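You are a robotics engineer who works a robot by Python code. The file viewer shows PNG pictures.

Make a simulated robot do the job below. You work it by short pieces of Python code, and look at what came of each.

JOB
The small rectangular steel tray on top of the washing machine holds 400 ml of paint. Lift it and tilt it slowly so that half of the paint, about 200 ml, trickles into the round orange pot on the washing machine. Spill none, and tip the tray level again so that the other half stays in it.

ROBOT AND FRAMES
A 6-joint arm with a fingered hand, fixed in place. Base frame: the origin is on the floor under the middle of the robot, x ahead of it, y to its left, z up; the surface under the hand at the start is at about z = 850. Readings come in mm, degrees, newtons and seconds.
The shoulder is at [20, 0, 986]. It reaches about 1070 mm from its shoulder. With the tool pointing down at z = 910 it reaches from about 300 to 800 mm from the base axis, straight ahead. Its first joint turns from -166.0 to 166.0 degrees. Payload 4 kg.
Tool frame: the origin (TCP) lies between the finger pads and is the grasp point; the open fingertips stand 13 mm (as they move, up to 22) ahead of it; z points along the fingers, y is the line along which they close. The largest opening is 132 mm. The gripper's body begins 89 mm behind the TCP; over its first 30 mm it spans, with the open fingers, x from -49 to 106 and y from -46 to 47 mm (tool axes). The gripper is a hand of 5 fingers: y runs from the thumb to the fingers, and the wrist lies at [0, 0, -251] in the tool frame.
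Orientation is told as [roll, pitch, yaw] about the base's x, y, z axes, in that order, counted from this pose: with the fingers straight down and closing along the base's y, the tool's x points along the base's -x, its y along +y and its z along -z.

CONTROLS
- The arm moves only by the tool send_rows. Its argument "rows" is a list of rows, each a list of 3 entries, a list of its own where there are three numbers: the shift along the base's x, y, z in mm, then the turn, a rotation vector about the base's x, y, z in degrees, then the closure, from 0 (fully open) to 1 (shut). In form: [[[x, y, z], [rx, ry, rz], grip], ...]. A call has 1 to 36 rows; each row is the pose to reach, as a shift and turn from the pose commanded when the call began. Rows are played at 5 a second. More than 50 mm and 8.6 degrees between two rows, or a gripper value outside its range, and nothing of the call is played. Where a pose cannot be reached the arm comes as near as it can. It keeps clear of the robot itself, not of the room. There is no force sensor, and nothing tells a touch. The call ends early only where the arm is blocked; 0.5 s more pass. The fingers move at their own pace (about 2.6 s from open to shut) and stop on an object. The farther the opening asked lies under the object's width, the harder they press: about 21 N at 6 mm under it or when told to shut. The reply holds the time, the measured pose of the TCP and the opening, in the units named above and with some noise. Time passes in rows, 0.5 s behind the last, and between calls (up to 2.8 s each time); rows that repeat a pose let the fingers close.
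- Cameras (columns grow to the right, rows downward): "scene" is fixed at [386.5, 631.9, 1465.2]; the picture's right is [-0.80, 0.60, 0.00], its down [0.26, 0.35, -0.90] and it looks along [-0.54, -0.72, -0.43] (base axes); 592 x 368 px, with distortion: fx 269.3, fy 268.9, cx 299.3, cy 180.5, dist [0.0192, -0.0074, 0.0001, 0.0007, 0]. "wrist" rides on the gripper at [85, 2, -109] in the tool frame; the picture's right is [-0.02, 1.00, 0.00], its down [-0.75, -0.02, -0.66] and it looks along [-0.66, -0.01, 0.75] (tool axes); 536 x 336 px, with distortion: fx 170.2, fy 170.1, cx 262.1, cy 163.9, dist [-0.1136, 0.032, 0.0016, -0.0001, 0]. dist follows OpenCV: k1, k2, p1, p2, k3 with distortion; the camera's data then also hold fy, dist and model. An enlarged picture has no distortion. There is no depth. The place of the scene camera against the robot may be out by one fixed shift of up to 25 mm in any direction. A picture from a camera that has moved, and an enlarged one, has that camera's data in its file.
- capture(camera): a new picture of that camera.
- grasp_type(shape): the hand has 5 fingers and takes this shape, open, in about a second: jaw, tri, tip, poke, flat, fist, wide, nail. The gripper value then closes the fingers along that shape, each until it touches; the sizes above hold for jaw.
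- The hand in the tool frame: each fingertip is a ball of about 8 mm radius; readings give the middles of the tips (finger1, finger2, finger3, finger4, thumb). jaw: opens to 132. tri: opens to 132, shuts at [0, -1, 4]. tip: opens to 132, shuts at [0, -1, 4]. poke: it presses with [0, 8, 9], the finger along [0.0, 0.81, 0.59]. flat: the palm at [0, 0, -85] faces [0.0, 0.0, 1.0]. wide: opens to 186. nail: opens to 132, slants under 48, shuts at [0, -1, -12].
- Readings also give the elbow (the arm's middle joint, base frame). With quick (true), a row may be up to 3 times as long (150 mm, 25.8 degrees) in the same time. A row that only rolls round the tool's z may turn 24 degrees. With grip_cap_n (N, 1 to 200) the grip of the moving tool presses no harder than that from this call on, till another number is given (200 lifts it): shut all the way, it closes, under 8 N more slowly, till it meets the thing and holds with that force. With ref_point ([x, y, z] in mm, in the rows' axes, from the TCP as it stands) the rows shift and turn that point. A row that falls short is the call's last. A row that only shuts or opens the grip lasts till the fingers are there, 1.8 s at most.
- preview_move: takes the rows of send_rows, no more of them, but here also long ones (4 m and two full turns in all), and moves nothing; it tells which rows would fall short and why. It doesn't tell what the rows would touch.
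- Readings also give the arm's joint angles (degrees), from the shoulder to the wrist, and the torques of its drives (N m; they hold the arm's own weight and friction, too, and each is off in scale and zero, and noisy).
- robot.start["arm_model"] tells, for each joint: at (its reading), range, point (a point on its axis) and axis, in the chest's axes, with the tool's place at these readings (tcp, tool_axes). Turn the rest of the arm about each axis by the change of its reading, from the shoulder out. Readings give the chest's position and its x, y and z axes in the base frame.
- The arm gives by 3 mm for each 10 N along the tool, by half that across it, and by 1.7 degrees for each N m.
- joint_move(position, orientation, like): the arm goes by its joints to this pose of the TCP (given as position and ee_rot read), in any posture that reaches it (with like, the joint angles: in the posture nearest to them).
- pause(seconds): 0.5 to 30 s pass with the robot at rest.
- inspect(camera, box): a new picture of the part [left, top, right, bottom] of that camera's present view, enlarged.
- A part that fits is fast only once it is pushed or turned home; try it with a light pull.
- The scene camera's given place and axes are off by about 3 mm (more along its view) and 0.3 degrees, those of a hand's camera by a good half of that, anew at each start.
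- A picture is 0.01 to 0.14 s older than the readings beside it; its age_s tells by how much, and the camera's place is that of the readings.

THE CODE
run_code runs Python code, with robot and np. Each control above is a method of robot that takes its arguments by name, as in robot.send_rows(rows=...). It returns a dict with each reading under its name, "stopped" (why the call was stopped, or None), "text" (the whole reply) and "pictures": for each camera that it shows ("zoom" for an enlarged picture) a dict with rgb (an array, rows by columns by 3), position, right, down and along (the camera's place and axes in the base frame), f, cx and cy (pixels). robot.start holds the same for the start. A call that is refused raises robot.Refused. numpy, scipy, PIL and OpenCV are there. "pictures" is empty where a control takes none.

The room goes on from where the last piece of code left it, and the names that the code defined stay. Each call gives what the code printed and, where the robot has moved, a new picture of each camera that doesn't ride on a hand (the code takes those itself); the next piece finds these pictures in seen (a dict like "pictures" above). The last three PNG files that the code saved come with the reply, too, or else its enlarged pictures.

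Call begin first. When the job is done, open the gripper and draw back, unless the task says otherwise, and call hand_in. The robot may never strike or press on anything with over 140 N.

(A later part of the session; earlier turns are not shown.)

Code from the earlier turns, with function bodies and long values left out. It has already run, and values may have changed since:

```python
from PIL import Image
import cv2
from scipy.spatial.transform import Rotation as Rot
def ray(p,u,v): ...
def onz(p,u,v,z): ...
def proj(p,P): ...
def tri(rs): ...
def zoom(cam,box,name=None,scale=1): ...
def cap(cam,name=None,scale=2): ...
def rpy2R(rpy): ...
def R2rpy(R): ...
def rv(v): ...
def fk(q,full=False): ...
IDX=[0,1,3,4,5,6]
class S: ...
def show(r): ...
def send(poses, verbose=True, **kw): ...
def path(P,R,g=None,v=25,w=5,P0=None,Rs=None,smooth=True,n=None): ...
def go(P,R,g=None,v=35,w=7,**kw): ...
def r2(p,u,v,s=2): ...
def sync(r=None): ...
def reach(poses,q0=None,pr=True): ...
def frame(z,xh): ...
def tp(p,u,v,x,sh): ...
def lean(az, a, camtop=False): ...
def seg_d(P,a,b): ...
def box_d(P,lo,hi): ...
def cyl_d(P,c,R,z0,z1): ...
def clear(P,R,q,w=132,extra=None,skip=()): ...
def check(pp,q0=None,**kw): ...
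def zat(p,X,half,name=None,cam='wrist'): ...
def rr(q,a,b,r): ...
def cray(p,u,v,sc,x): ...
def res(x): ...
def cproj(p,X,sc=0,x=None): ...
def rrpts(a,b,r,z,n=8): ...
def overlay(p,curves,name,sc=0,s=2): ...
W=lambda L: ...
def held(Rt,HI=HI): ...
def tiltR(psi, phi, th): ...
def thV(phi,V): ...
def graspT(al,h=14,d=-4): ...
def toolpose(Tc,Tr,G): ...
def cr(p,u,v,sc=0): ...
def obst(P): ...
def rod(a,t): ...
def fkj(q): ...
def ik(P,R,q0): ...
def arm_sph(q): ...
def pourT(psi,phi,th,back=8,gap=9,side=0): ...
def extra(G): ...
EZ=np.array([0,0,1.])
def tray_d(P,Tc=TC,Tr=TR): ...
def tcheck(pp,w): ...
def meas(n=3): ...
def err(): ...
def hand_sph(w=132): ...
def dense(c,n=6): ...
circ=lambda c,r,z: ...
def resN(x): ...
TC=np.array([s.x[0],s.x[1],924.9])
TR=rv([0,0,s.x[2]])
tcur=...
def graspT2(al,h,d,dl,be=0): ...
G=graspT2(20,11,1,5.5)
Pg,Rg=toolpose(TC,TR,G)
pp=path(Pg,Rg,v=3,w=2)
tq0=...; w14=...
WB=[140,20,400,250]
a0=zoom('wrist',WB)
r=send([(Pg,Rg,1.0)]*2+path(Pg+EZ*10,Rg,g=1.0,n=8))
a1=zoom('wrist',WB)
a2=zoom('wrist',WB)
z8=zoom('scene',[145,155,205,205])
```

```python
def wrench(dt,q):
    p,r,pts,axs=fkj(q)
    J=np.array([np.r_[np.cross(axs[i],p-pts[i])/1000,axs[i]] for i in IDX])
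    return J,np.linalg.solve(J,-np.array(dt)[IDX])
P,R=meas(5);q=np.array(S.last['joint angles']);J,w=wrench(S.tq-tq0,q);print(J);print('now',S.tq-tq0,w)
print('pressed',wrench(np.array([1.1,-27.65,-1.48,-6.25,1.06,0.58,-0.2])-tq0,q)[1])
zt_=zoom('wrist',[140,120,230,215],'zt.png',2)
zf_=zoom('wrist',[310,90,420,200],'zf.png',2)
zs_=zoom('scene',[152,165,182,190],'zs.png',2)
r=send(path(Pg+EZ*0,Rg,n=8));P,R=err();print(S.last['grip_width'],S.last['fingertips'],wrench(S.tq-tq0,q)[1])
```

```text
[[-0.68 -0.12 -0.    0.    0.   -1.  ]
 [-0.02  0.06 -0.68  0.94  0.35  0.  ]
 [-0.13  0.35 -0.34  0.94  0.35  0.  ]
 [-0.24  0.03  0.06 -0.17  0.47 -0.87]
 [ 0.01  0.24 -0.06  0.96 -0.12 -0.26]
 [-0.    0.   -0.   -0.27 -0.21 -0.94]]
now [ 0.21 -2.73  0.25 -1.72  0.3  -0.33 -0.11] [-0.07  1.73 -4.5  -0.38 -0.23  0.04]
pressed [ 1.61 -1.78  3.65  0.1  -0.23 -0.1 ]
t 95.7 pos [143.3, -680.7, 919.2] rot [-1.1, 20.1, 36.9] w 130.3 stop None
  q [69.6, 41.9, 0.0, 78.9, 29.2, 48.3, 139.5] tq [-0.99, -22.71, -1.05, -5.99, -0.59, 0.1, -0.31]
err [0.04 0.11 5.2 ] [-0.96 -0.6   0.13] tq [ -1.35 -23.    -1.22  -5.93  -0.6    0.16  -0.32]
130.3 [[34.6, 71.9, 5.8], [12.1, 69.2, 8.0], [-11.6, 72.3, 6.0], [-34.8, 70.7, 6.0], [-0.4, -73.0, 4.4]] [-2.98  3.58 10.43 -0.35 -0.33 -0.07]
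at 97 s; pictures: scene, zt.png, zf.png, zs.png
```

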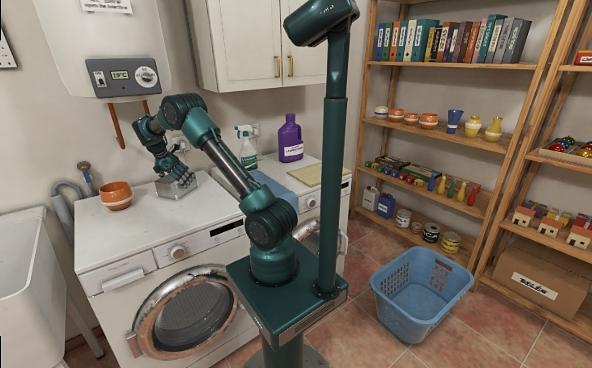

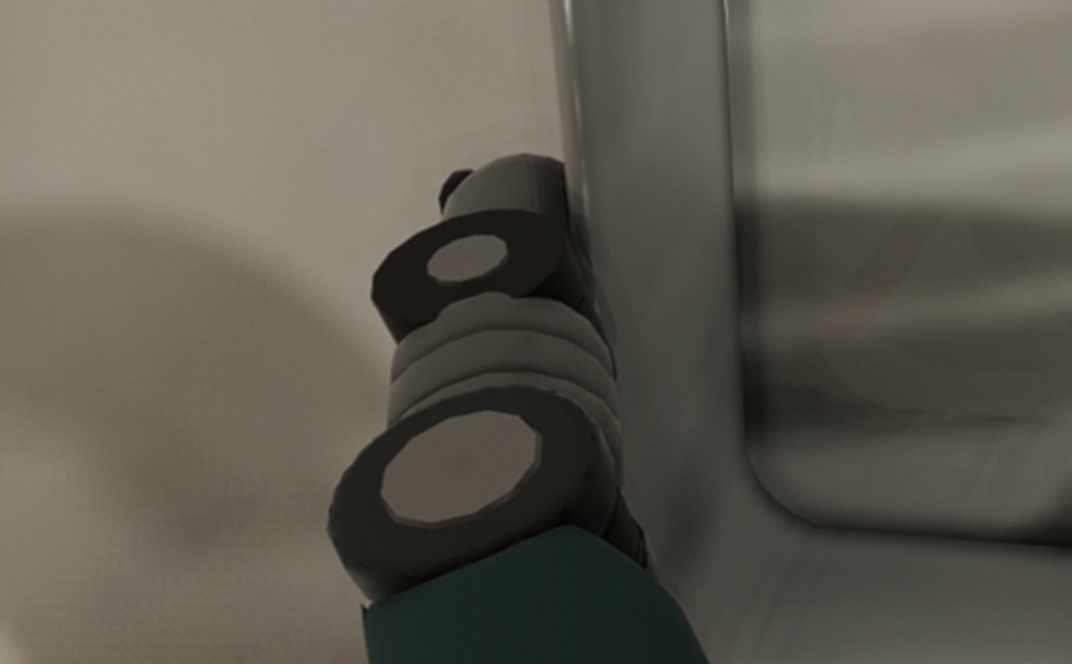

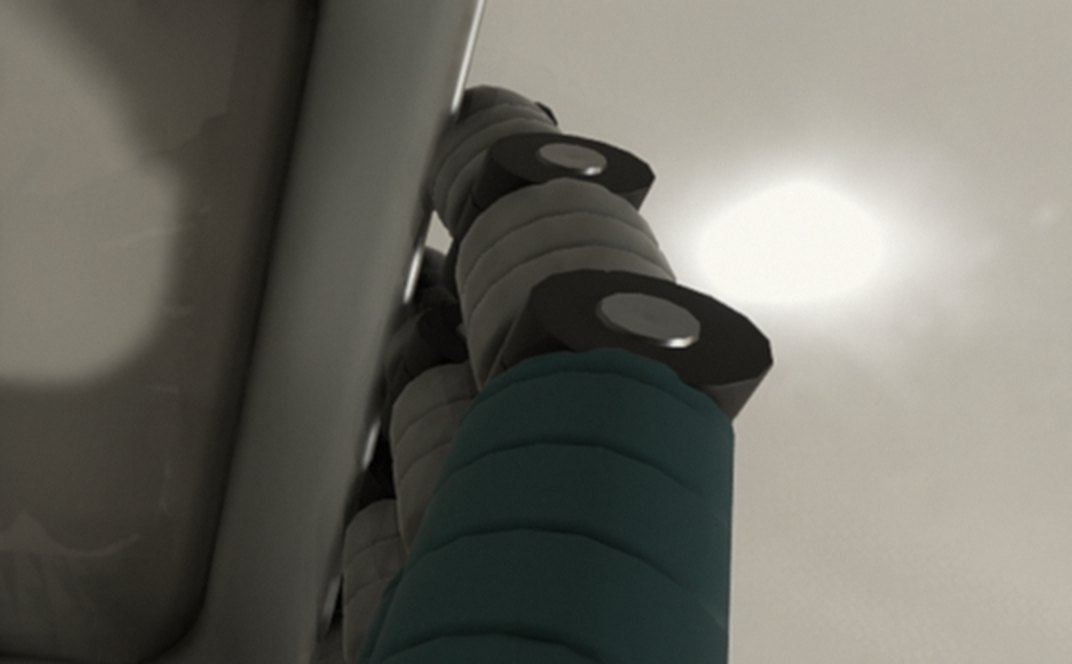

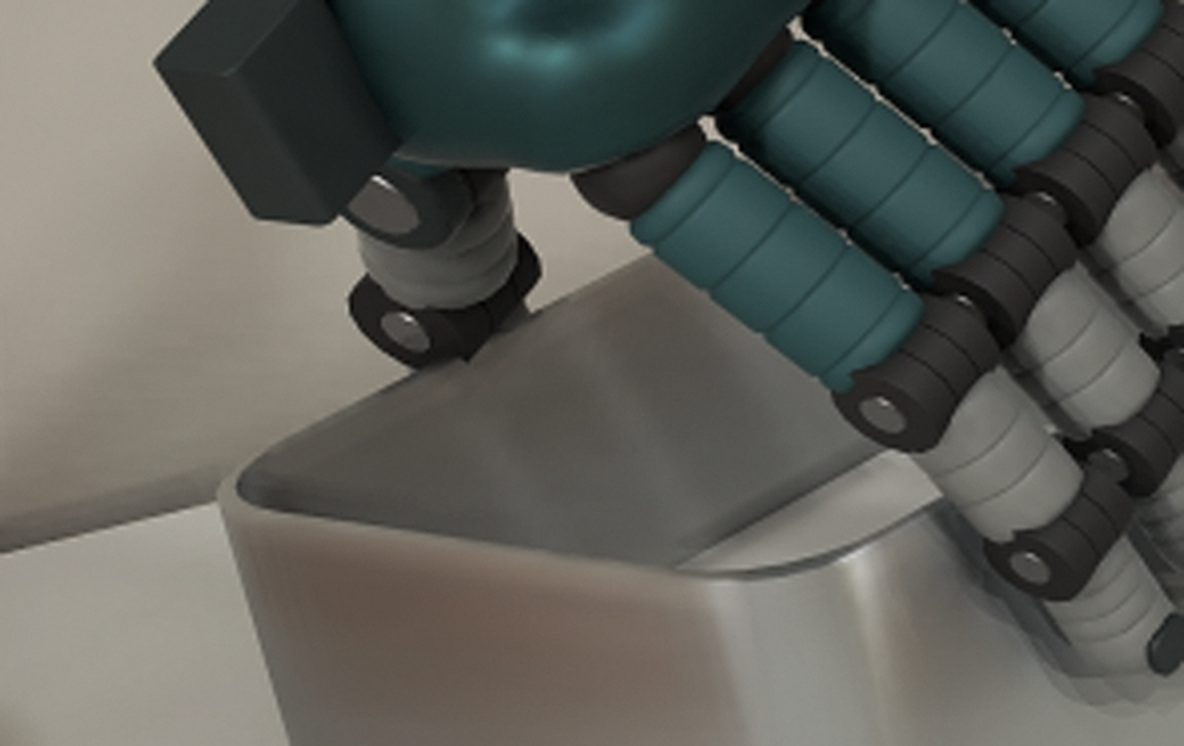

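```python
ims=[];wi=[]
for dz in (7,10,12,14):
    send(path(Pg+EZ*dz,Rg,n=4),verbose=False);P,R=meas(2)
    print(dz,P-Pg,Rot.from_matrix(R@Rg.T).as_rotvec(degrees=True),S.last['grip_width'],[f[1] for f in S.last['fingertips']],wrench(S.tq-tq0,q)[1])
    p=zoom('scene',[145,155,205,205]);ims.append(p['rgb'][110:350,130:490]);wi.append(zoom('wrist',WB))
Image.fromarray(np.vstack([np.hstack(ims[:2]),np.hstack(ims[2:])])).resize((1440,960),Image.LANCZOS).save('b.png')
```

```text
7 [-0.86 -0.49  6.15] [-0.34 -0.32  0.14] 129.9 [70.6, 69.2, 70.8, 69.8, -73.0] [ 0.4  -0.77  0.28 -0.1  -0.08 -0.16]
10 [-0.76  0.51  7.8 ] [0.15 0.11 0.25] 130.1 [70.6, 68.8, 68.5, 69.8, -73.0] [-0.2   1.28 -6.19 -0.5  -0.25  0.13]
12 [-0.16 -0.09  8.9 ] [0.09 0.19 0.15] 130.1 [70.6, 68.8, 68.5, 69.8, -73.0] [-0.86  2.61 -6.32 -0.66 -0.18  0.2 ]
14 [-1.26 -0.09 11.5 ] [ 0.14 -0.02  0.19] 130.3 [70.6, 68.8, 70.3, 69.8, -73.0] [-0.1  -0.94 -4.76  0.2  -0.13 -0.17]
at 105 s; pictures: scene, b.png
```

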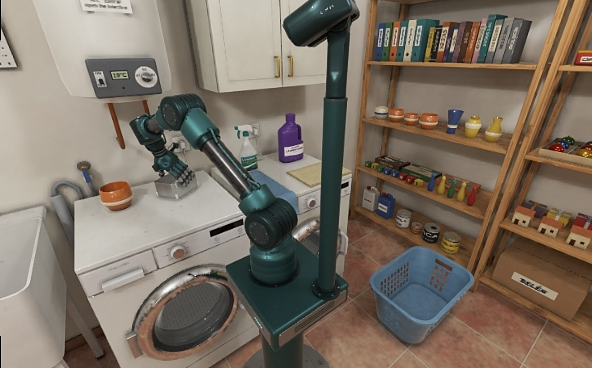

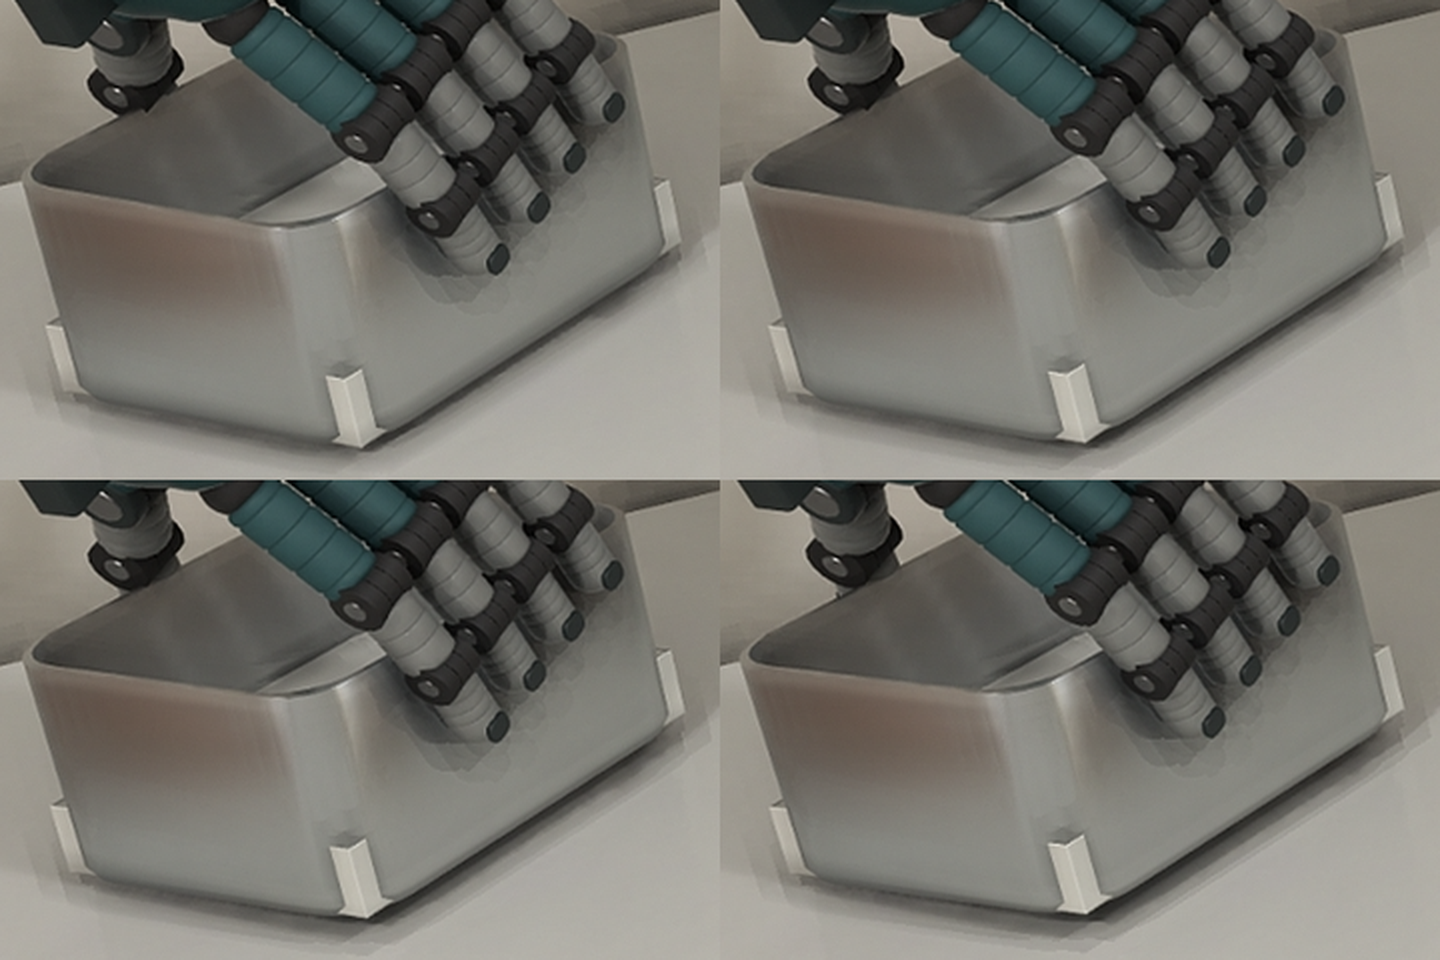

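```python
send(path(Pg+EZ*8.5,Rg,n=5),verbose=False);P,R=meas(2);print(P-Pg,wrench(S.tq-tq0,q)[1])
r=send([(S.P,Rg,g) for g in (0.3,0.26,0.22,0.18,0.18,0.18)])
send(path(Pg,Rg,n=4),verbose=False);P,R=err()
w15=zoom('wrist',WB);overlay(w15,tcur(TC,TR),'w15.png',s=2)
z8=zoom('scene',[145,155,205,205]);overlay(z8,tcur(TC,TR),'z8.png',1)
```

```text
[-2.36  0.51 10.25] [-0.11  1.13  4.94  0.02 -0.12 -0.14]
t 110.9 pos [142.0, -681.6, 921.7] rot [0.3, 20.2, 37.5] w 153.1 stop None
  q [69.3, 42.5, 0.0, 77.4, 31.1, 50.1, 137.4] tq [0.74, -30.85, -1.29, -8.52, 0.87, 0.06, -0.16]
err [-2.06 -0.09 -0.83] [0.16 0.25 0.32] tq [  0.23 -30.37  -1.49  -8.63   0.79   0.06  -0.12]
at 113 s; pictures: scene, w15.png, z8.png
```

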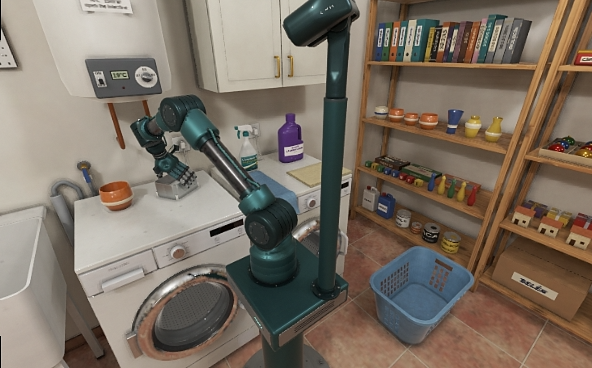

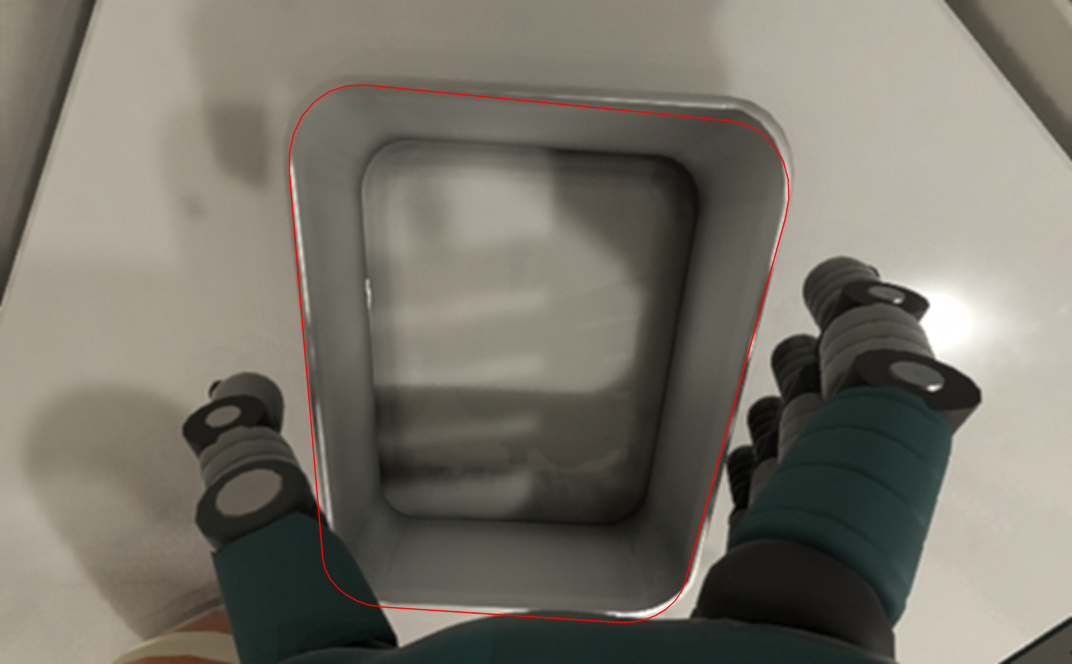

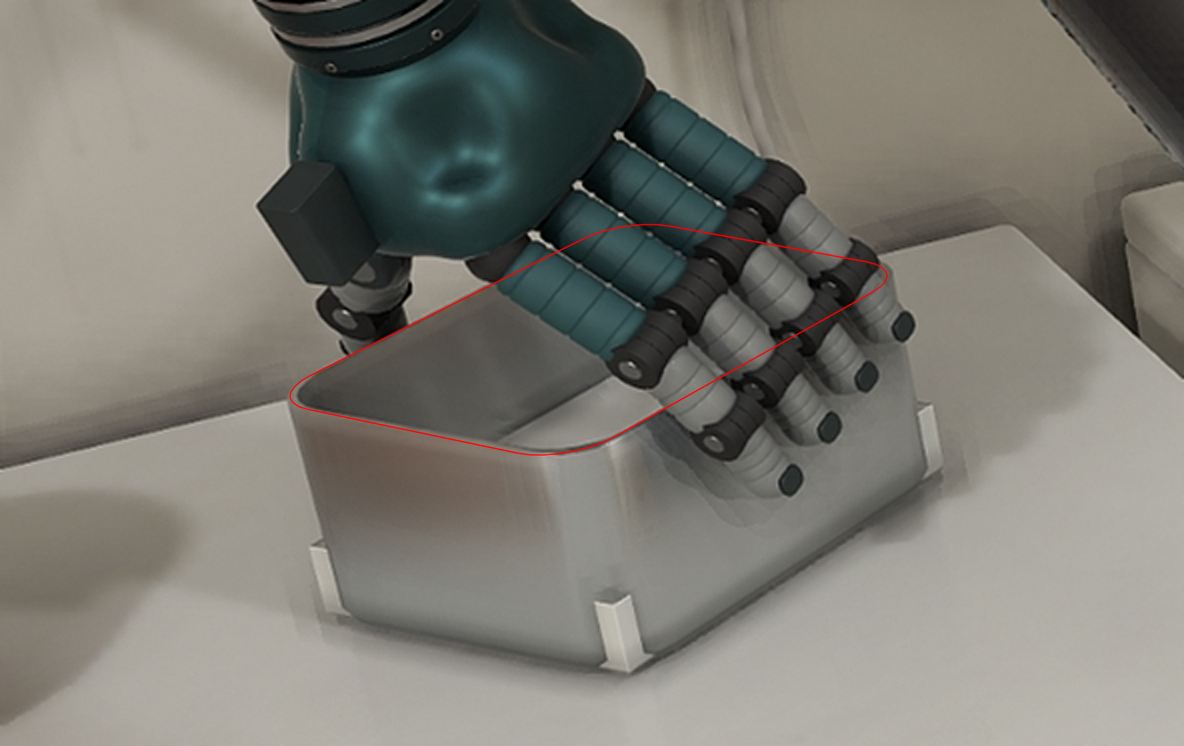

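```python
S.P,S.R=P,R
TC=TC+[-1.5,0,0];TR=rv([0,0,32.7]);U=TR[:,0];V=TR[:,1]
G=graspT2(20,8,1,5.0);Pg,Rg=toolpose(TC,TR,G)
send(path(Pg,Rg,g=0.24,n=4)+[(Pg,Rg,0.24)]*2);P,R=err();tq0=S.tq.copy()
def fing(r=None):
    r=S.last if r is None else r
    return r['grip_width'],[f[1] for f in r['fingertips']],[f[2] for f in r['fingertips']]
pp=[(Pg-EZ*d,Rg,g) for d,g in [(.6,.24),(1.2,1),(1.8,1),(2.4,1),(3,1),(3.5,1),(3.5,1),(3.5,1),(3.5,1)]]
r=send(pp);P,R=meas(2);print(P-Pg,fing(),wrench(S.tq-tq0,q)[1])
ims=[zoom('scene',[145,155,205,205])['rgb'][110:350,130:490]]
for dz in (2,5,8):
    send(path(Pg+EZ*dz,Rg,n=4),verbose=False);P,R=meas(2)
    print(dz,P-Pg,fing(),wrench(S.tq-tq0,q)[1])
    p=zoom('scene',[145,155,205,205]);ims.append(p['rgb'][110:350,130:490])
def quad(ims,name='b.png',s=1.7):
    im=Image.fromarray(np.vstack([np.hstack(ims[:2]),np.hstack(ims[2:])]));im.resize((int(im.width*s),int(im.height*s)),Image.LANCZOS).save(name)
quad(ims,s=2)
```

```text
t 114.7 pos [142.4, -680.6, 917.3] rot [-0.1, 20.0, 37.3] w 142.7 stop None
  q [69.5, 42.3, 0.0, 78.3, 30.0, 49.2, 138.5] tq [0.19, -29.34, -1.55, -8.11, 0.73, 0.14, -0.23]
err [0.65 0.19 0.27] [-0.16 -0.25 -0.2 ] tq [  0.52 -30.26  -1.51  -8.07   0.84   0.07  -0.14]
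t 118.5 pos [142.5, -679.8, 916.1] rot [-0.4, 20.0, 37.2] w 126.6 stop None
  q [69.5, 42.3, 0.0, 78.4, 29.8, 49.0, 138.8] tq [0.02, -27.07, -1.2, -5.92, 0.07, 0.26, -0.05]
[ 0.65  1.09 -0.7 ] (126.6, [71.2, 69.8, 68.4, 69.6, -74.4], [5.2, 6.0, 6.2, 5.2, 3.0]) [-1.46  0.91  5.85 -0.11  0.02  0.08]
2 [ 1.15 -0.16  3.05] (127.0, [69.1, 69.2, 68.4, 67.9, -72.9], [4.4, 6.5, 6.2, 6.2, 3.6]) [-2.21  2.27  0.13 -0.84 -0.67  0.23]
5 [ 0.75 -1.36  3.85] (127.3, [69.5, 69.2, 68.4, 67.9, -74.7], [6.3, 6.5, 5.9, 6.2, 4.2]) [-0.45  0.35 -4.94 -0.1  -0.25  0.13]
8 [0.5  0.29 5.5 ] (128.4, [68.1, 68.3, 67.4, 67.9, -74.7], [6.2, 5.8, 5.6, 6.2, 4.2]) [-0.55  0.56 -5.43 -0.14 -0.19  0.07]
at 126 s; pictures: scene, b.png
```

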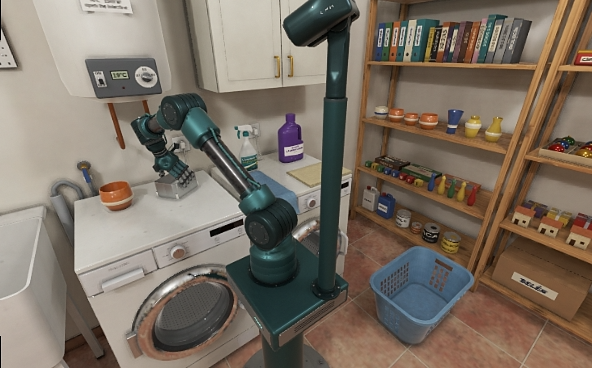

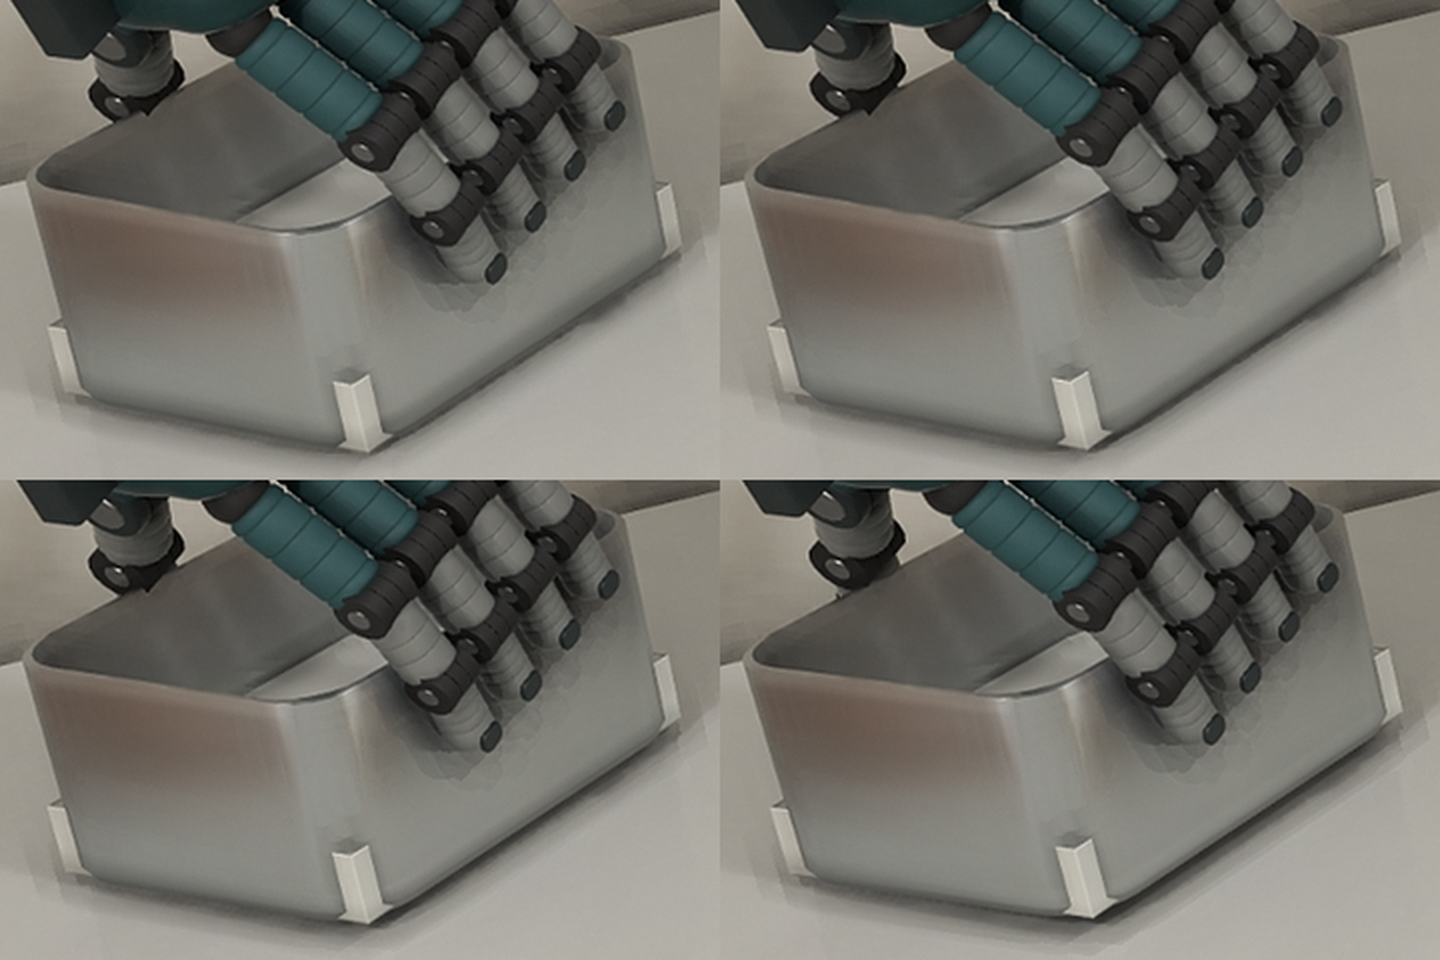

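```python
SB=[145,155,205,205]
def gray(p): return cv2.cvtColor(p['rgb'],cv2.COLOR_RGB2GRAY).astype(np.float32)
def corners(ref,cur,pts={'c1':(160,289),'c2':(311,319),'c3':(463,220)}):
    o={}
    for k,(u,v) in pts.items():
        T=ref[v-22:v+12,u-12:u+12];v0=max(v-22-45,0);W_=cur[v0:v+12+15,u-12-15:u+12+15]
        m=cv2.matchTemplate(W_,T,cv2.TM_CCOEFF_NORMED);_,mx,_,l=cv2.minMaxLoc(m)
        o[k]=(round((l[0]-15)*.68,1),round(-(l[1]+v0-(v-22))*.72,1),round(mx,2))
    return o
def setdown_open(g=0.18):
    for i in range(6):
        P,R=meas(2);w=wrench(S.tq-tq0,q)[1]
        if w[2]>0.5: break
        send(path(S.P-EZ*2,S.R,n=2),verbose=False)
    send([(S.P,S.R,gg) for gg in (g,g,g,g)],verbose=False)
    P,R=meas(2);S.P,S.R=P,R
def test_lift(dzs=(4,7,10)):
    P0=S.P.copy();Pm,Rm=meas(2);print('closed',Pm-Pg,fing(),wrench(S.tq-tq0,q)[1])
    ref=gray(zoom('scene',SB))
    for dz in dzs:
        send(path(P0+EZ*dz,S.R,n=4),verbose=False);P,R=meas(2)
        print(dz,(P-Pm)[2].round(1),fing()[:2],wrench(S.tq-tq0,q)[1],corners(ref,gray(zoom('scene',SB))))
setdown_open()
send(path(Pg+EZ*0,Rg,n=4),verbose=False);P,R=err();tq0=S.tq.copy()
send([(Pg,Rg,0.26)]*3,verbose=False)
r=robot.grasp_type(shape='jaw');S.g=0;print(fing(r));P,R=err()
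pp=[(Pg-EZ*2,Rg,0)]*2+[(Pg+EZ*d,Rg,g) for d,g in [(-1.5,0),(-1,1),(-.5,1),(0,1),(.5,1),(1,1),(1,1),(1,1)]]
send(pp,verbose=False,grip_cap_n=200)
test_lift((3,5,7))
```

```text
err [-1.15  0.89  0.33] [-0.28 -0.09  0.2 ] tq [ -0.16 -30.13  -1.54  -8.59   0.85   0.08  -0.09]
(131.4, [73.1, 74.5, 74.2, 74.5, -79.0], [5.4, 5.2, 5.2, 4.7, 1.8])
err [-0.61  0.59  0.37] [-0.2 -0.2  0.3] tq [  1.31 -28.96  -1.48  -6.48   1.08   0.55  -0.11]
closed [-0.45  0.39  0.5 ] (127.9, [70.8, 69.8, 68.7, 71.7, -73.4], [5.8, 6.0, 5.0, 5.9, 4.1]) [ 0.69 -1.03  4.36  0.09  0.09 -0.17]
3 1.4 (127.4, [69.6, 69.3, 68.5, 71.7, -73.4]) [ 2.78 -1.02 -2.58 -0.02  0.24 -0.19] {'c1': (0.7, 0.0, 0.99), 'c2': (0.7, 1.4, 0.98), 'c3': (0.0, 1.4, 0.92)}
5 3.4 (127.6, [69.6, 69.3, 68.5, 70.1, -73.4]) [ 1.89 -0.94 -5.1   0.25  0.69 -0.23] {'c1': (0.0, 0.0, 0.98), 'c2': (0.0, 2.2, 0.97), 'c3': (0.0, 2.2, 0.94)}
7 4.4 (127.7, [69.6, 69.3, 68.5, 70.1, -73.4]) [ 1.79 -1.71 -5.79  0.44  0.66 -0.32] {'c1': (2.0, 0.0, 0.96), 'c2': (1.4, 3.6, 0.96), 'c3': (0.7, 4.3, 0.94)}
at 149 s; pictures: scene, 222_zoom.png, 226_zoom.png, 230_zoom.png
```

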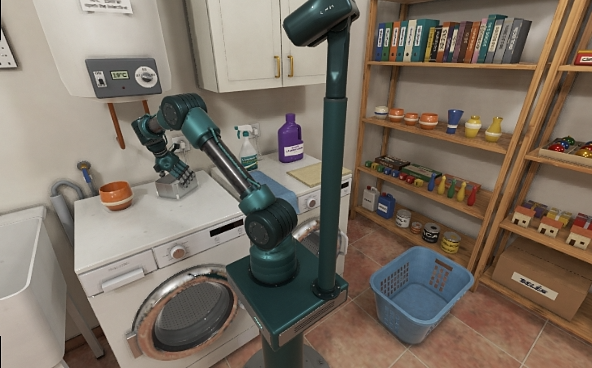

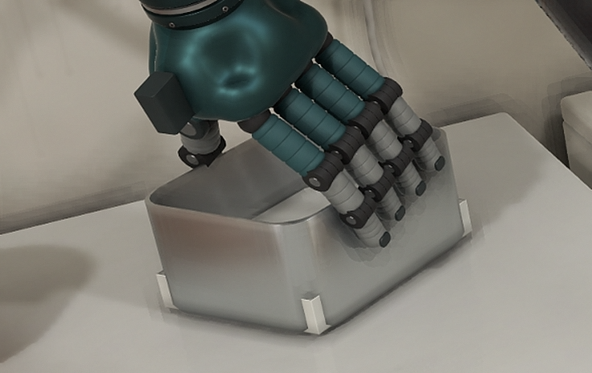

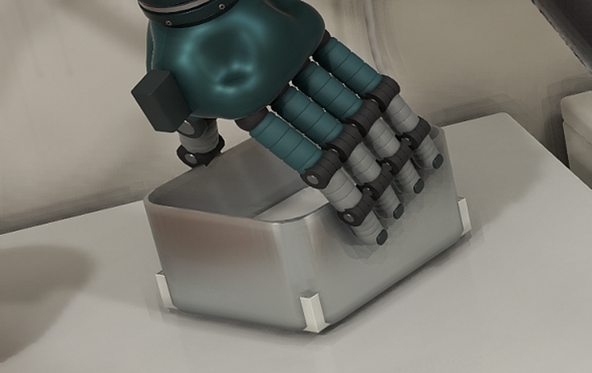

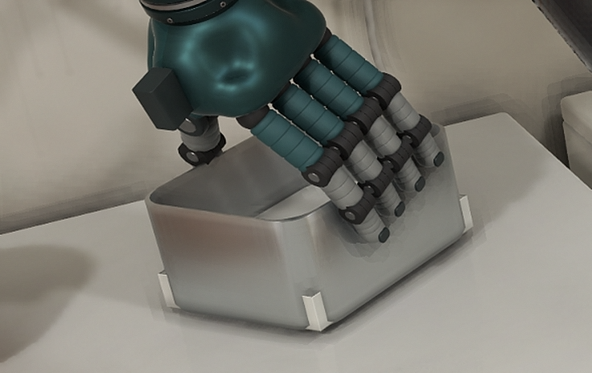

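```python
send(path(S.P-EZ*2,S.R,n=2),verbose=False)
ref=gray(zoom('scene',SB))
for g,capn in ((0.6,None),(1.0,15),(1.0,40),(0.4,200),(1.0,200)):
    kw={} if capn is None else dict(grip_cap_n=capn)
    r=send([(S.P,S.R,g)]*4,verbose=False,**kw);P,R=meas(1)
    print(g,capn,fing(),wrench(S.tq-tq0,q)[1],corners(ref,gray(zoom('scene',SB))))
print(r['text'])
zt_=zoom('wrist',[140,120,230,215],'zt.png',2)
```

```text
0.6 None (127.7, [68.8, 69.3, 68.5, 70.1, -73.4], [5.7, 5.9, 6.2, 6.2, 4.1]) [ 3.2  -1.81 -2.37  0.8   1.15 -0.49] {'c1': (0.0, 0.0, 1.0), 'c2': (0.0, 0.0, 1.0), 'c3': (0.0, 0.0, 1.0)}
1.0 15 (128.3, [68.8, 69.3, 68.5, 70.1, -73.6], [5.7, 5.9, 6.2, 6.2, 4.1]) [ 0.89 -1.83 -2.65  0.56  0.69 -0.22] {'c1': (0.0, 0.0, 0.97), 'c2': (0.0, 0.0, 0.99), 'c3': (0.0, 0.0, 0.94)}
1.0 40 (128.3, [68.8, 69.3, 68.5, 70.1, -72.7], [5.7, 5.9, 6.2, 6.2, 3.5]) [ 1.24 -0.05 -2.94  0.26  0.32 -0.17] {'c1': (0.0, 0.0, 0.98), 'c2': (0.0, -0.7, 0.99), 'c3': (0.0, -0.7, 0.97)}
0.4 200 (128.3, [68.8, 69.3, 68.5, 70.1, -72.7], [5.7, 5.9, 6.2, 6.2, 3.5]) [ 1.28 -1.14 -3.85  0.35  0.57 -0.27] {'c1': (0.0, 0.0, 0.98), 'c2': (0.0, -0.7, 0.99), 'c3': (0.0, -0.7, 0.97)}
1.0 200 (128.3, [68.8, 69.3, 68.5, 70.1, -72.7], [5.7, 5.9, 6.2, 6.2, 3.5]) [ 2.2  -1.99 -3.43  0.47  0.66 -0.48] {'c1': (0.0, 0.0, 0.98), 'c2': (0.0, -0.7, 0.99), 'c3': (0.0, -0.7, 0.97)}
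time: 156.8
position: [140.7, -681.9, 920.6]
ee_rot: [-0.2, 19.9, 37.8]
grip_width: 128.3
shape: jaw
fingertips: [[35.3, 68.8, 5.7], [11.8, 69.3, 5.9], [-12.0, 68.5, 6.2], [-34.0, 70.1, 6.2], [0.2, -72.7, 3.5]]
joint angles: [69.8, 42.0, 0.0, 78.2, 29.7, 49.3, 137.9]
joint torques: [-0.7, -32.11, -1.27, -9.71, 0.97, -0.18, -0.26]
elbow: [134.2, -313.3, 1297.6]
joints allow a turn about the tool's z of: [30.0, -310.0]
chest position: [-0.6, -0.0, 985.5]
chest axes: [[1.0, 0.0, 0.0], [0.0, 1.0, 0.0], [0.0, 0.0, 1.0]]
at 157 s; pictures: scene, zt.png
```

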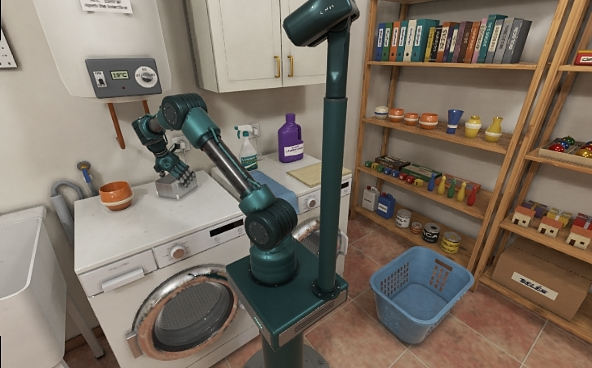

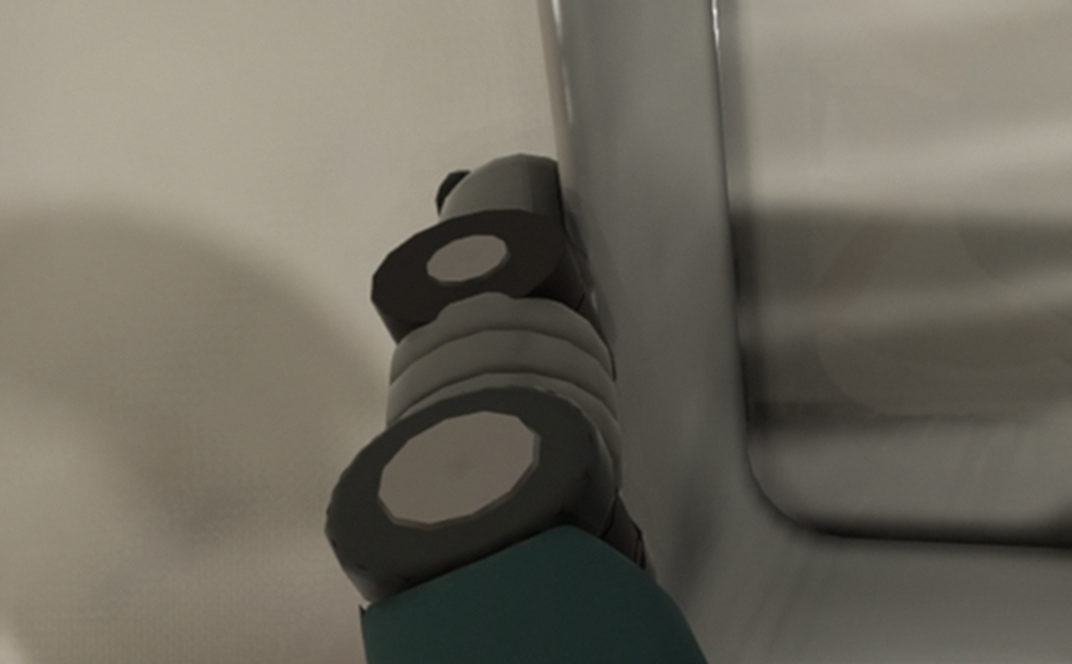

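```python
send(path(S.P-EZ*3,S.R,n=3),verbose=False);P,R=meas(2);print(wrench(S.tq-tq0,q)[1])
HB=[150,90,420,230]
def subpix(ref,cur,u,v,h=14,s=20):
    T=ref[v-h:v+h,u-h:u+h];W_=cur[max(v-h-s,0):v+h+s,max(u-h-s,0):u+h+s]
    m=cv2.matchTemplate(W_,T,cv2.TM_CCOEFF_NORMED);_,mx,_,l=cv2.minMaxLoc(m);x,y=l
    f=lambda a,b,c:0.5*(a-c)/(a-2*b+c)
    dx=f(*m[y,x-1:x+2]) if 0<x<m.shape[1]-1 else 0;dy=f(*m[y-1:y+2,x]) if 0<y<m.shape[0]-1 else 0
    return round(float(x+dx+max(u-h-s,0)-(u-h)),2),round(float(y+dy+max(v-h-s,0)-(v-h)),2)
p0=zoom('wrist',HB);ref=gray(p0);Image.fromarray(p0['rgb']).save('hb.png')
Pm,Rm=meas(1)
uv=[cproj(p0,Pm+Rm@np.array(T))[0].round().astype(int) for T in ([12,-70,-18],[12,-59,-50],[44,69,-17],[45,60,-50])];print(uv)
for capn in (200,15,10,7,4,2,200):
    r=send([(S.P,S.R,1.0)]*3,verbose=False,grip_cap_n=capn);P,R=meas(1)
    cur=gray(zoom('wrist',HB))
    print(capn,fing()[:2],wrench(S.tq-tq0,q)[1][:3],[subpix(ref,cur,u,v) for u,v in uv])
```

```text
[-0.66  1.3   1.43 -0.15  0.14 -0.09]
[array([ 40, 166]), array([ 31, 233]), array([446,  77]), array([489, 134])]
200 (127.8, [68.8, 68.0, 66.7, 71.2, -72.7]) [-0.55 -0.14  1.71] [(-0.27, -0.07), (-0.23, 0.06), (-0.17, 0.01), (-0.18, 0.11)]
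15 (128.2, [68.8, 68.0, 68.3, 71.2, -74.0]) [ 1.82 -2.69  1.33] [(-2.23, 0.6), (-0.88, 0.38), (-0.4, 0.07), (0.19, -0.05)]
10 (127.4, [68.8, 69.1, 68.3, 70.6, -74.0]) [ 0.35 -2.32  1.82] [(-3.43, 0.88), (-3.69, 1.6), (0.88, 0.26), (2.98, 0.86)]
7 (127.9, [69.4, 69.1, 68.3, 71.2, -74.6]) [0.53 1.74 0.82] [(-3.85, 1.19), (-2.89, 1.14), (1.49, 0.17), (3.2, 0.8)]
4 (127.7, [69.4, 69.1, 68.3, 73.4, -75.5]) [0.34 0.36 1.26] [(-5.75, 1.96), (-5.32, 2.15), (3.52, 0.82), (3.98, 1.05)]
2 (128.1, [69.4, 69.9, 69.1, 71.9, -76.0]) [-0.41  1.66  0.45] [(-6.11, 1.84), (-4.57, 1.93), (1.14, -0.05), (-1.21, -0.1)]
200 (126.6, [69.5, 68.1, 68.1, 69.4, -72.6]) [ 2.03 -4.16  3.23] [(-0.04, 0.07), (-1.76, 0.74), (2.61, 0.74), (4.15, 0.98)]
at 169 s; pictures: scene, hb.png
```

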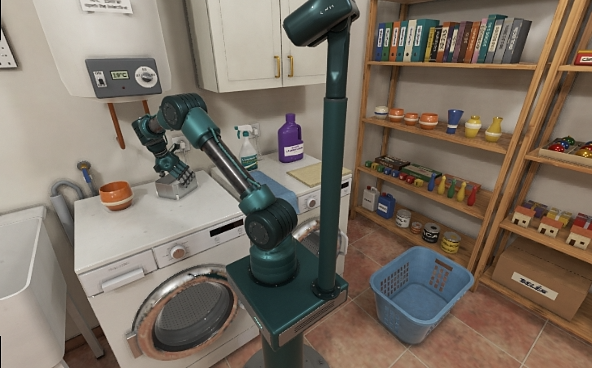

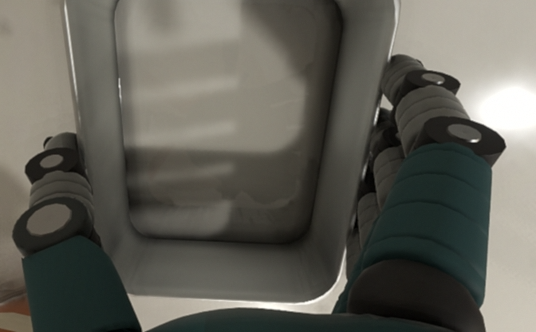

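```python
P,R=meas(2);print(P,S.P,wrench(S.tq-tq0,q)[1])
Ps=S.P+EZ*1.0;Rs=S.R.copy()
Pa=Ps+np.array([0,60,0]);Ra=rv([0,0,8])@Rs
Pb=np.array([225,-535,Ps[2]]);Rb=rv([0,0,82-32.7])@Rs
pp=path(Pa,Ra,v=7,w=2)+path(Pb,Rb,P0=Pa,Rs=Ra,v=7,w=2.5)
print(len(pp))
if check(pp,w=128):
    r=send(pp);P,R=err();print(fing())
    w16=zoom('wrist',WB,'w16.png',2)
    sG=cap('scene');z9=zat(sG,P+[16,19,-5],38,'z9.png',cam='scene')
```

```text
[ 140.4  -680.55  920.4 ] [ 141.85 -680.89  919.9 ] [ 2.43 -3.74  2.4   0.48  0.31 -0.33]
41
min margin 33.7 end [ 63.15  23.72   0.   112.48  10.9   25.87 113.53]
{'valve': 8, 'pipeR': 13, 'boiler': 25, 'top': 45, 'panel': 57}
t 179.0 pos [222.9, -535.1, 921.2] rot [-0.2, 19.8, 86.8] w 126.9 stop None
  q [63.4, 23.7, 0.0, 112.4, 10.7, 25.9, 113.7] tq [-1.45, -20.96, -1.95, -5.55, -0.06, 0.57, -0.16]
err [-2.   0.1  0.3] [ 0.19 -0.2  -0.13] tq [ -1.19 -20.19  -1.97  -5.62  -0.04   0.6   -0.25]
(126.9, [69.5, 68.5, 68.1, 68.4, -73.7], [5.8, 6.9, 5.8, 5.5, 3.5])
at 181 s; pictures: scene, w16.png, z9.png
```

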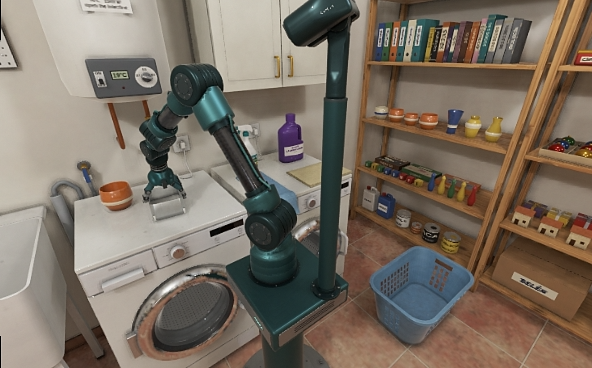

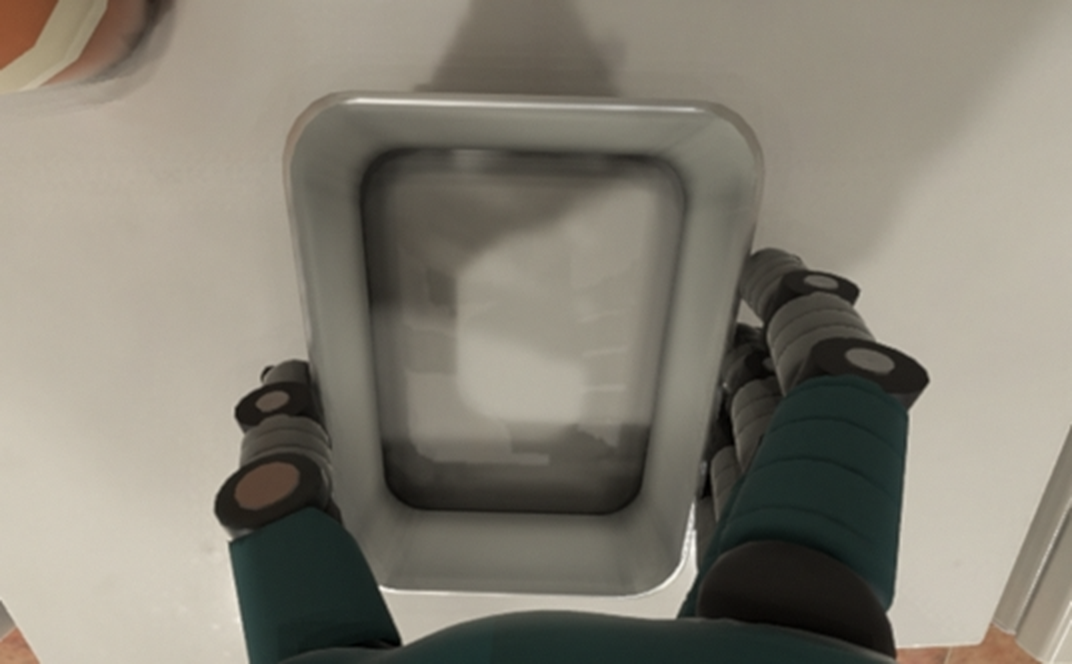

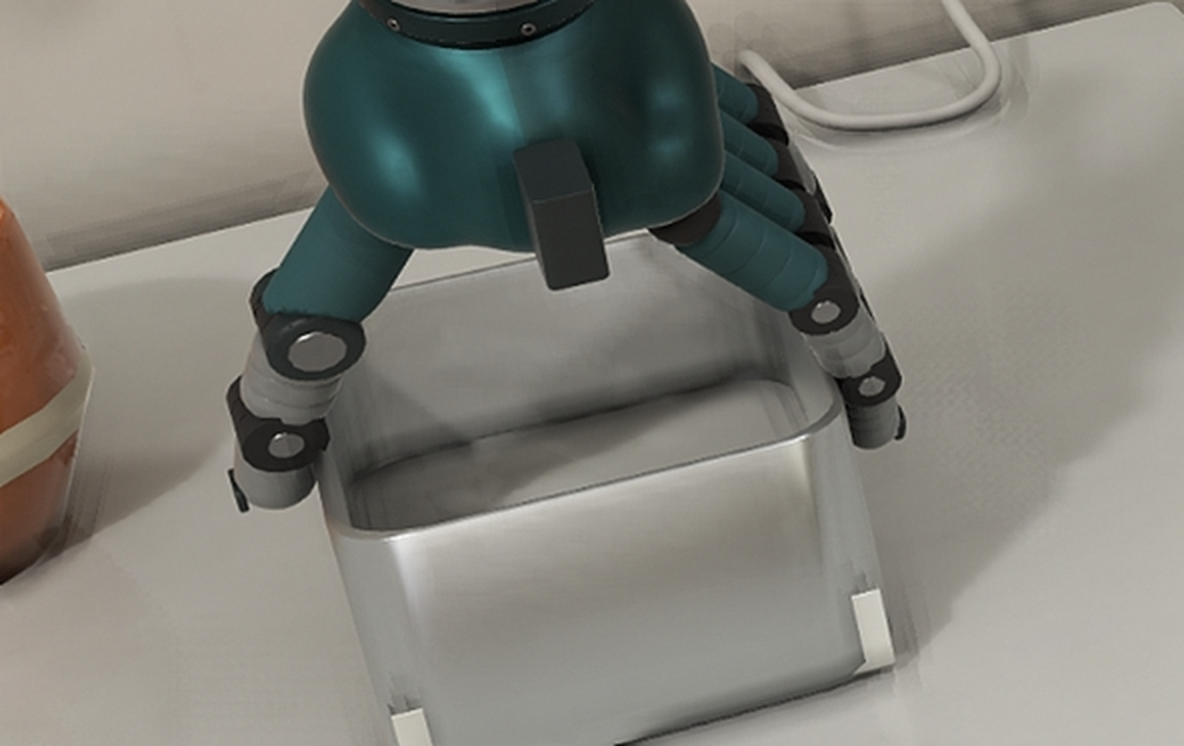

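```python
def sproj(X): 
    return cproj(sG,X,1)[0]
def szoom(X,half,name=None,s=2):
    c=sproj(X);hh=half*368/592
    return zoom('scene',[int(round(c[0]-half)),int(round(c[1]-hh)),int(round(c[0]+half)),int(round(c[1]+hh))],name,s)
Pk=P.copy();Rk=R.copy()
ims=[];T_=[]
for dz in (0,3,6):
    if dz: send(path(Pb+EZ*dz,Rb,n=4),verbose=False)
    P,R=meas(2);T_.append(S.tq.copy());print(P,fing(),S.tq)
    ims.append(szoom(Pk+[0,0,-22],33)['rgb'])
q=np.array(S.last['joint angles'])
print([wrench(t-T_[0],q)[1] for t in T_[1:]])
send(path(Pb,Rb,n=4),verbose=False)
Image.fromarray(np.vstack([np.hstack([i[20:200,90:250] for i in ims]),np.hstack([i[190:370,130:290] for i in ims])])).resize((1440,1080),Image.LANCZOS).save('b.png')
```

```text
[ 223.   -534.85  921.2 ] (126.9, [69.5, 68.5, 68.1, 68.4, -73.7], [5.8, 6.9, 5.8, 5.5, 3.5]) [ -0.99 -20.13  -1.65  -5.17  -0.11   0.54  -0.23]
[ 224.3  -534.05  921.4 ] (126.8, [69.5, 68.5, 68.1, 69.2, -73.1], [5.8, 6.9, 5.8, 5.9, 4.1]) [ -0.01 -25.56  -1.29  -9.84   1.07  -0.57  -0.16]
[ 224.1 -535.1  924.2] (126.8, [69.5, 68.5, 68.1, 69.2, -73.1], [5.8, 6.9, 5.8, 5.9, 4.1]) [  0.49 -25.96  -1.65 -10.24   0.91  -0.63  -0.13]
[array([ -0.18,   3.97, -10.2 ,  -0.4 ,  -0.54,   0.27]), array([  0.69,   4.87, -10.99,  -0.74,  -0.02,   0.12])]
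at 187 s; pictures: scene, b.png
```

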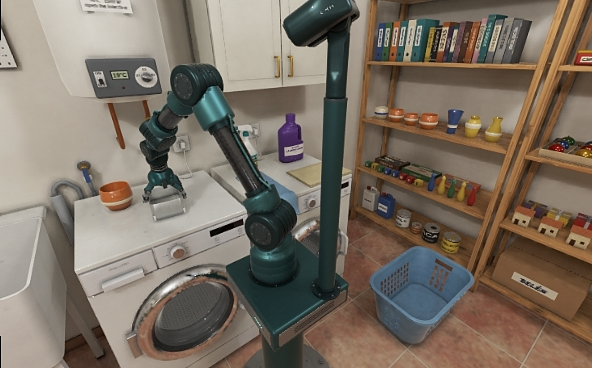

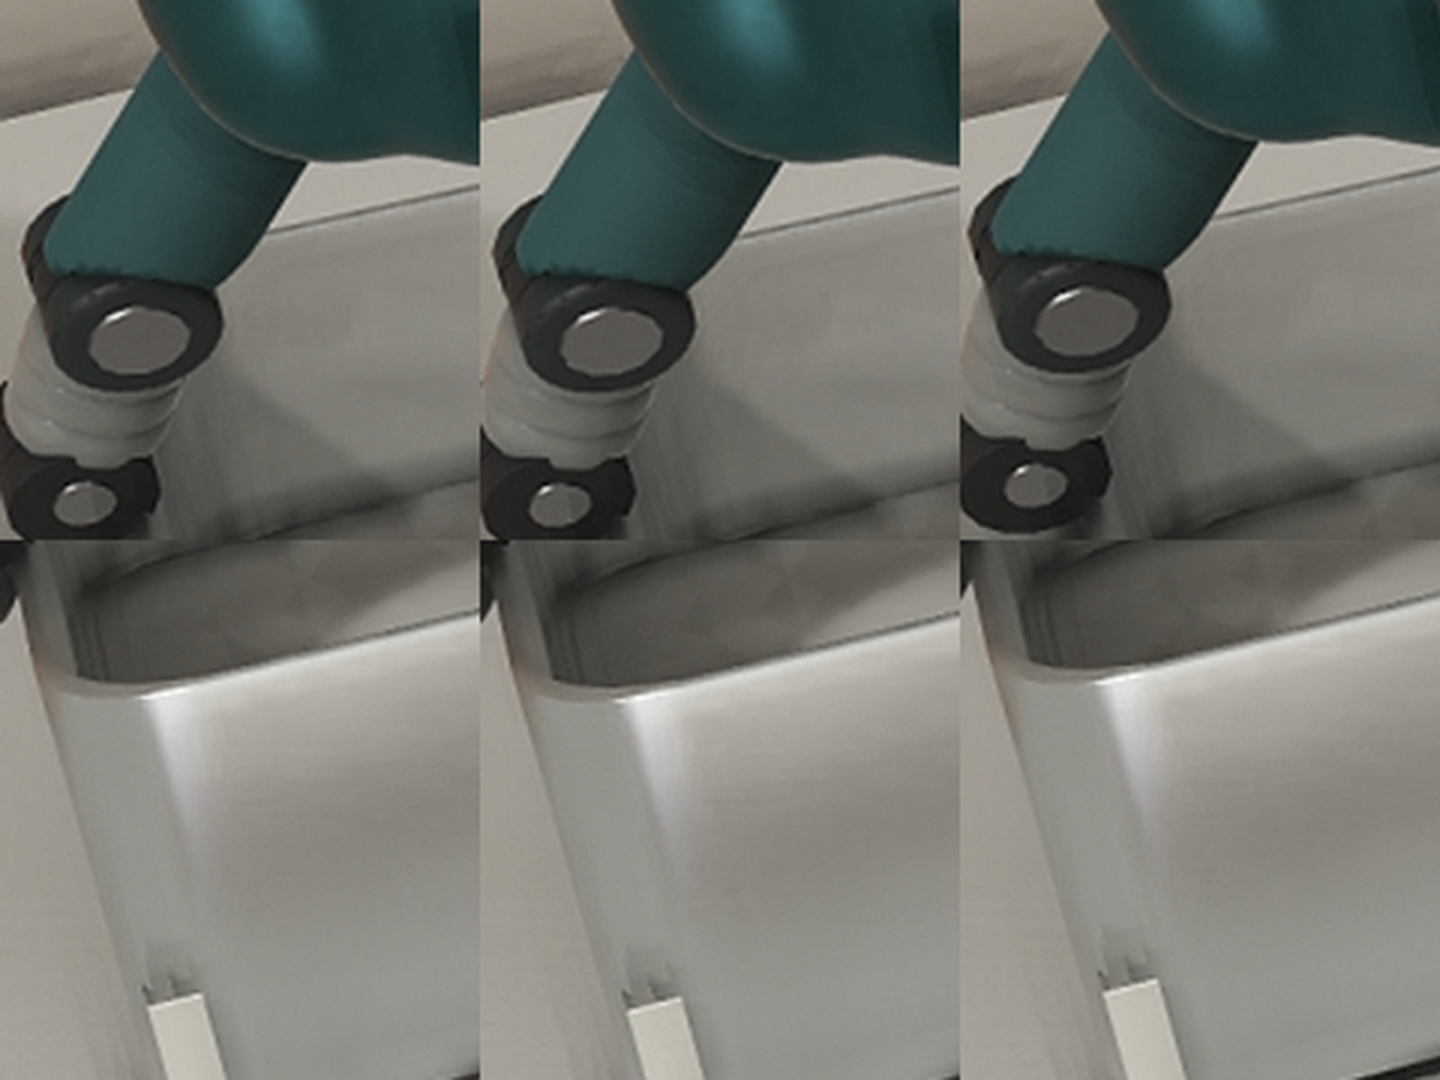

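```python
def sview(): return szoom(Pk+[0,0,-40],33)
send(path(Pb+EZ*7,Rb,n=5),verbose=False);P,R=meas(1)
p0=sview();ref=gray(p0);Image.fromarray(p0['rgb']).save('p0.png')
Hs=[cproj(p0,X,1)[0].round().astype(int) for X in (P+R@[-12,-70,-18],P+R@[-45,68,-17])]
print(Hs)
```

```text
[array([107, 138]), array([450, 106])]
at 188 s; pictures: scene, p0.png
```

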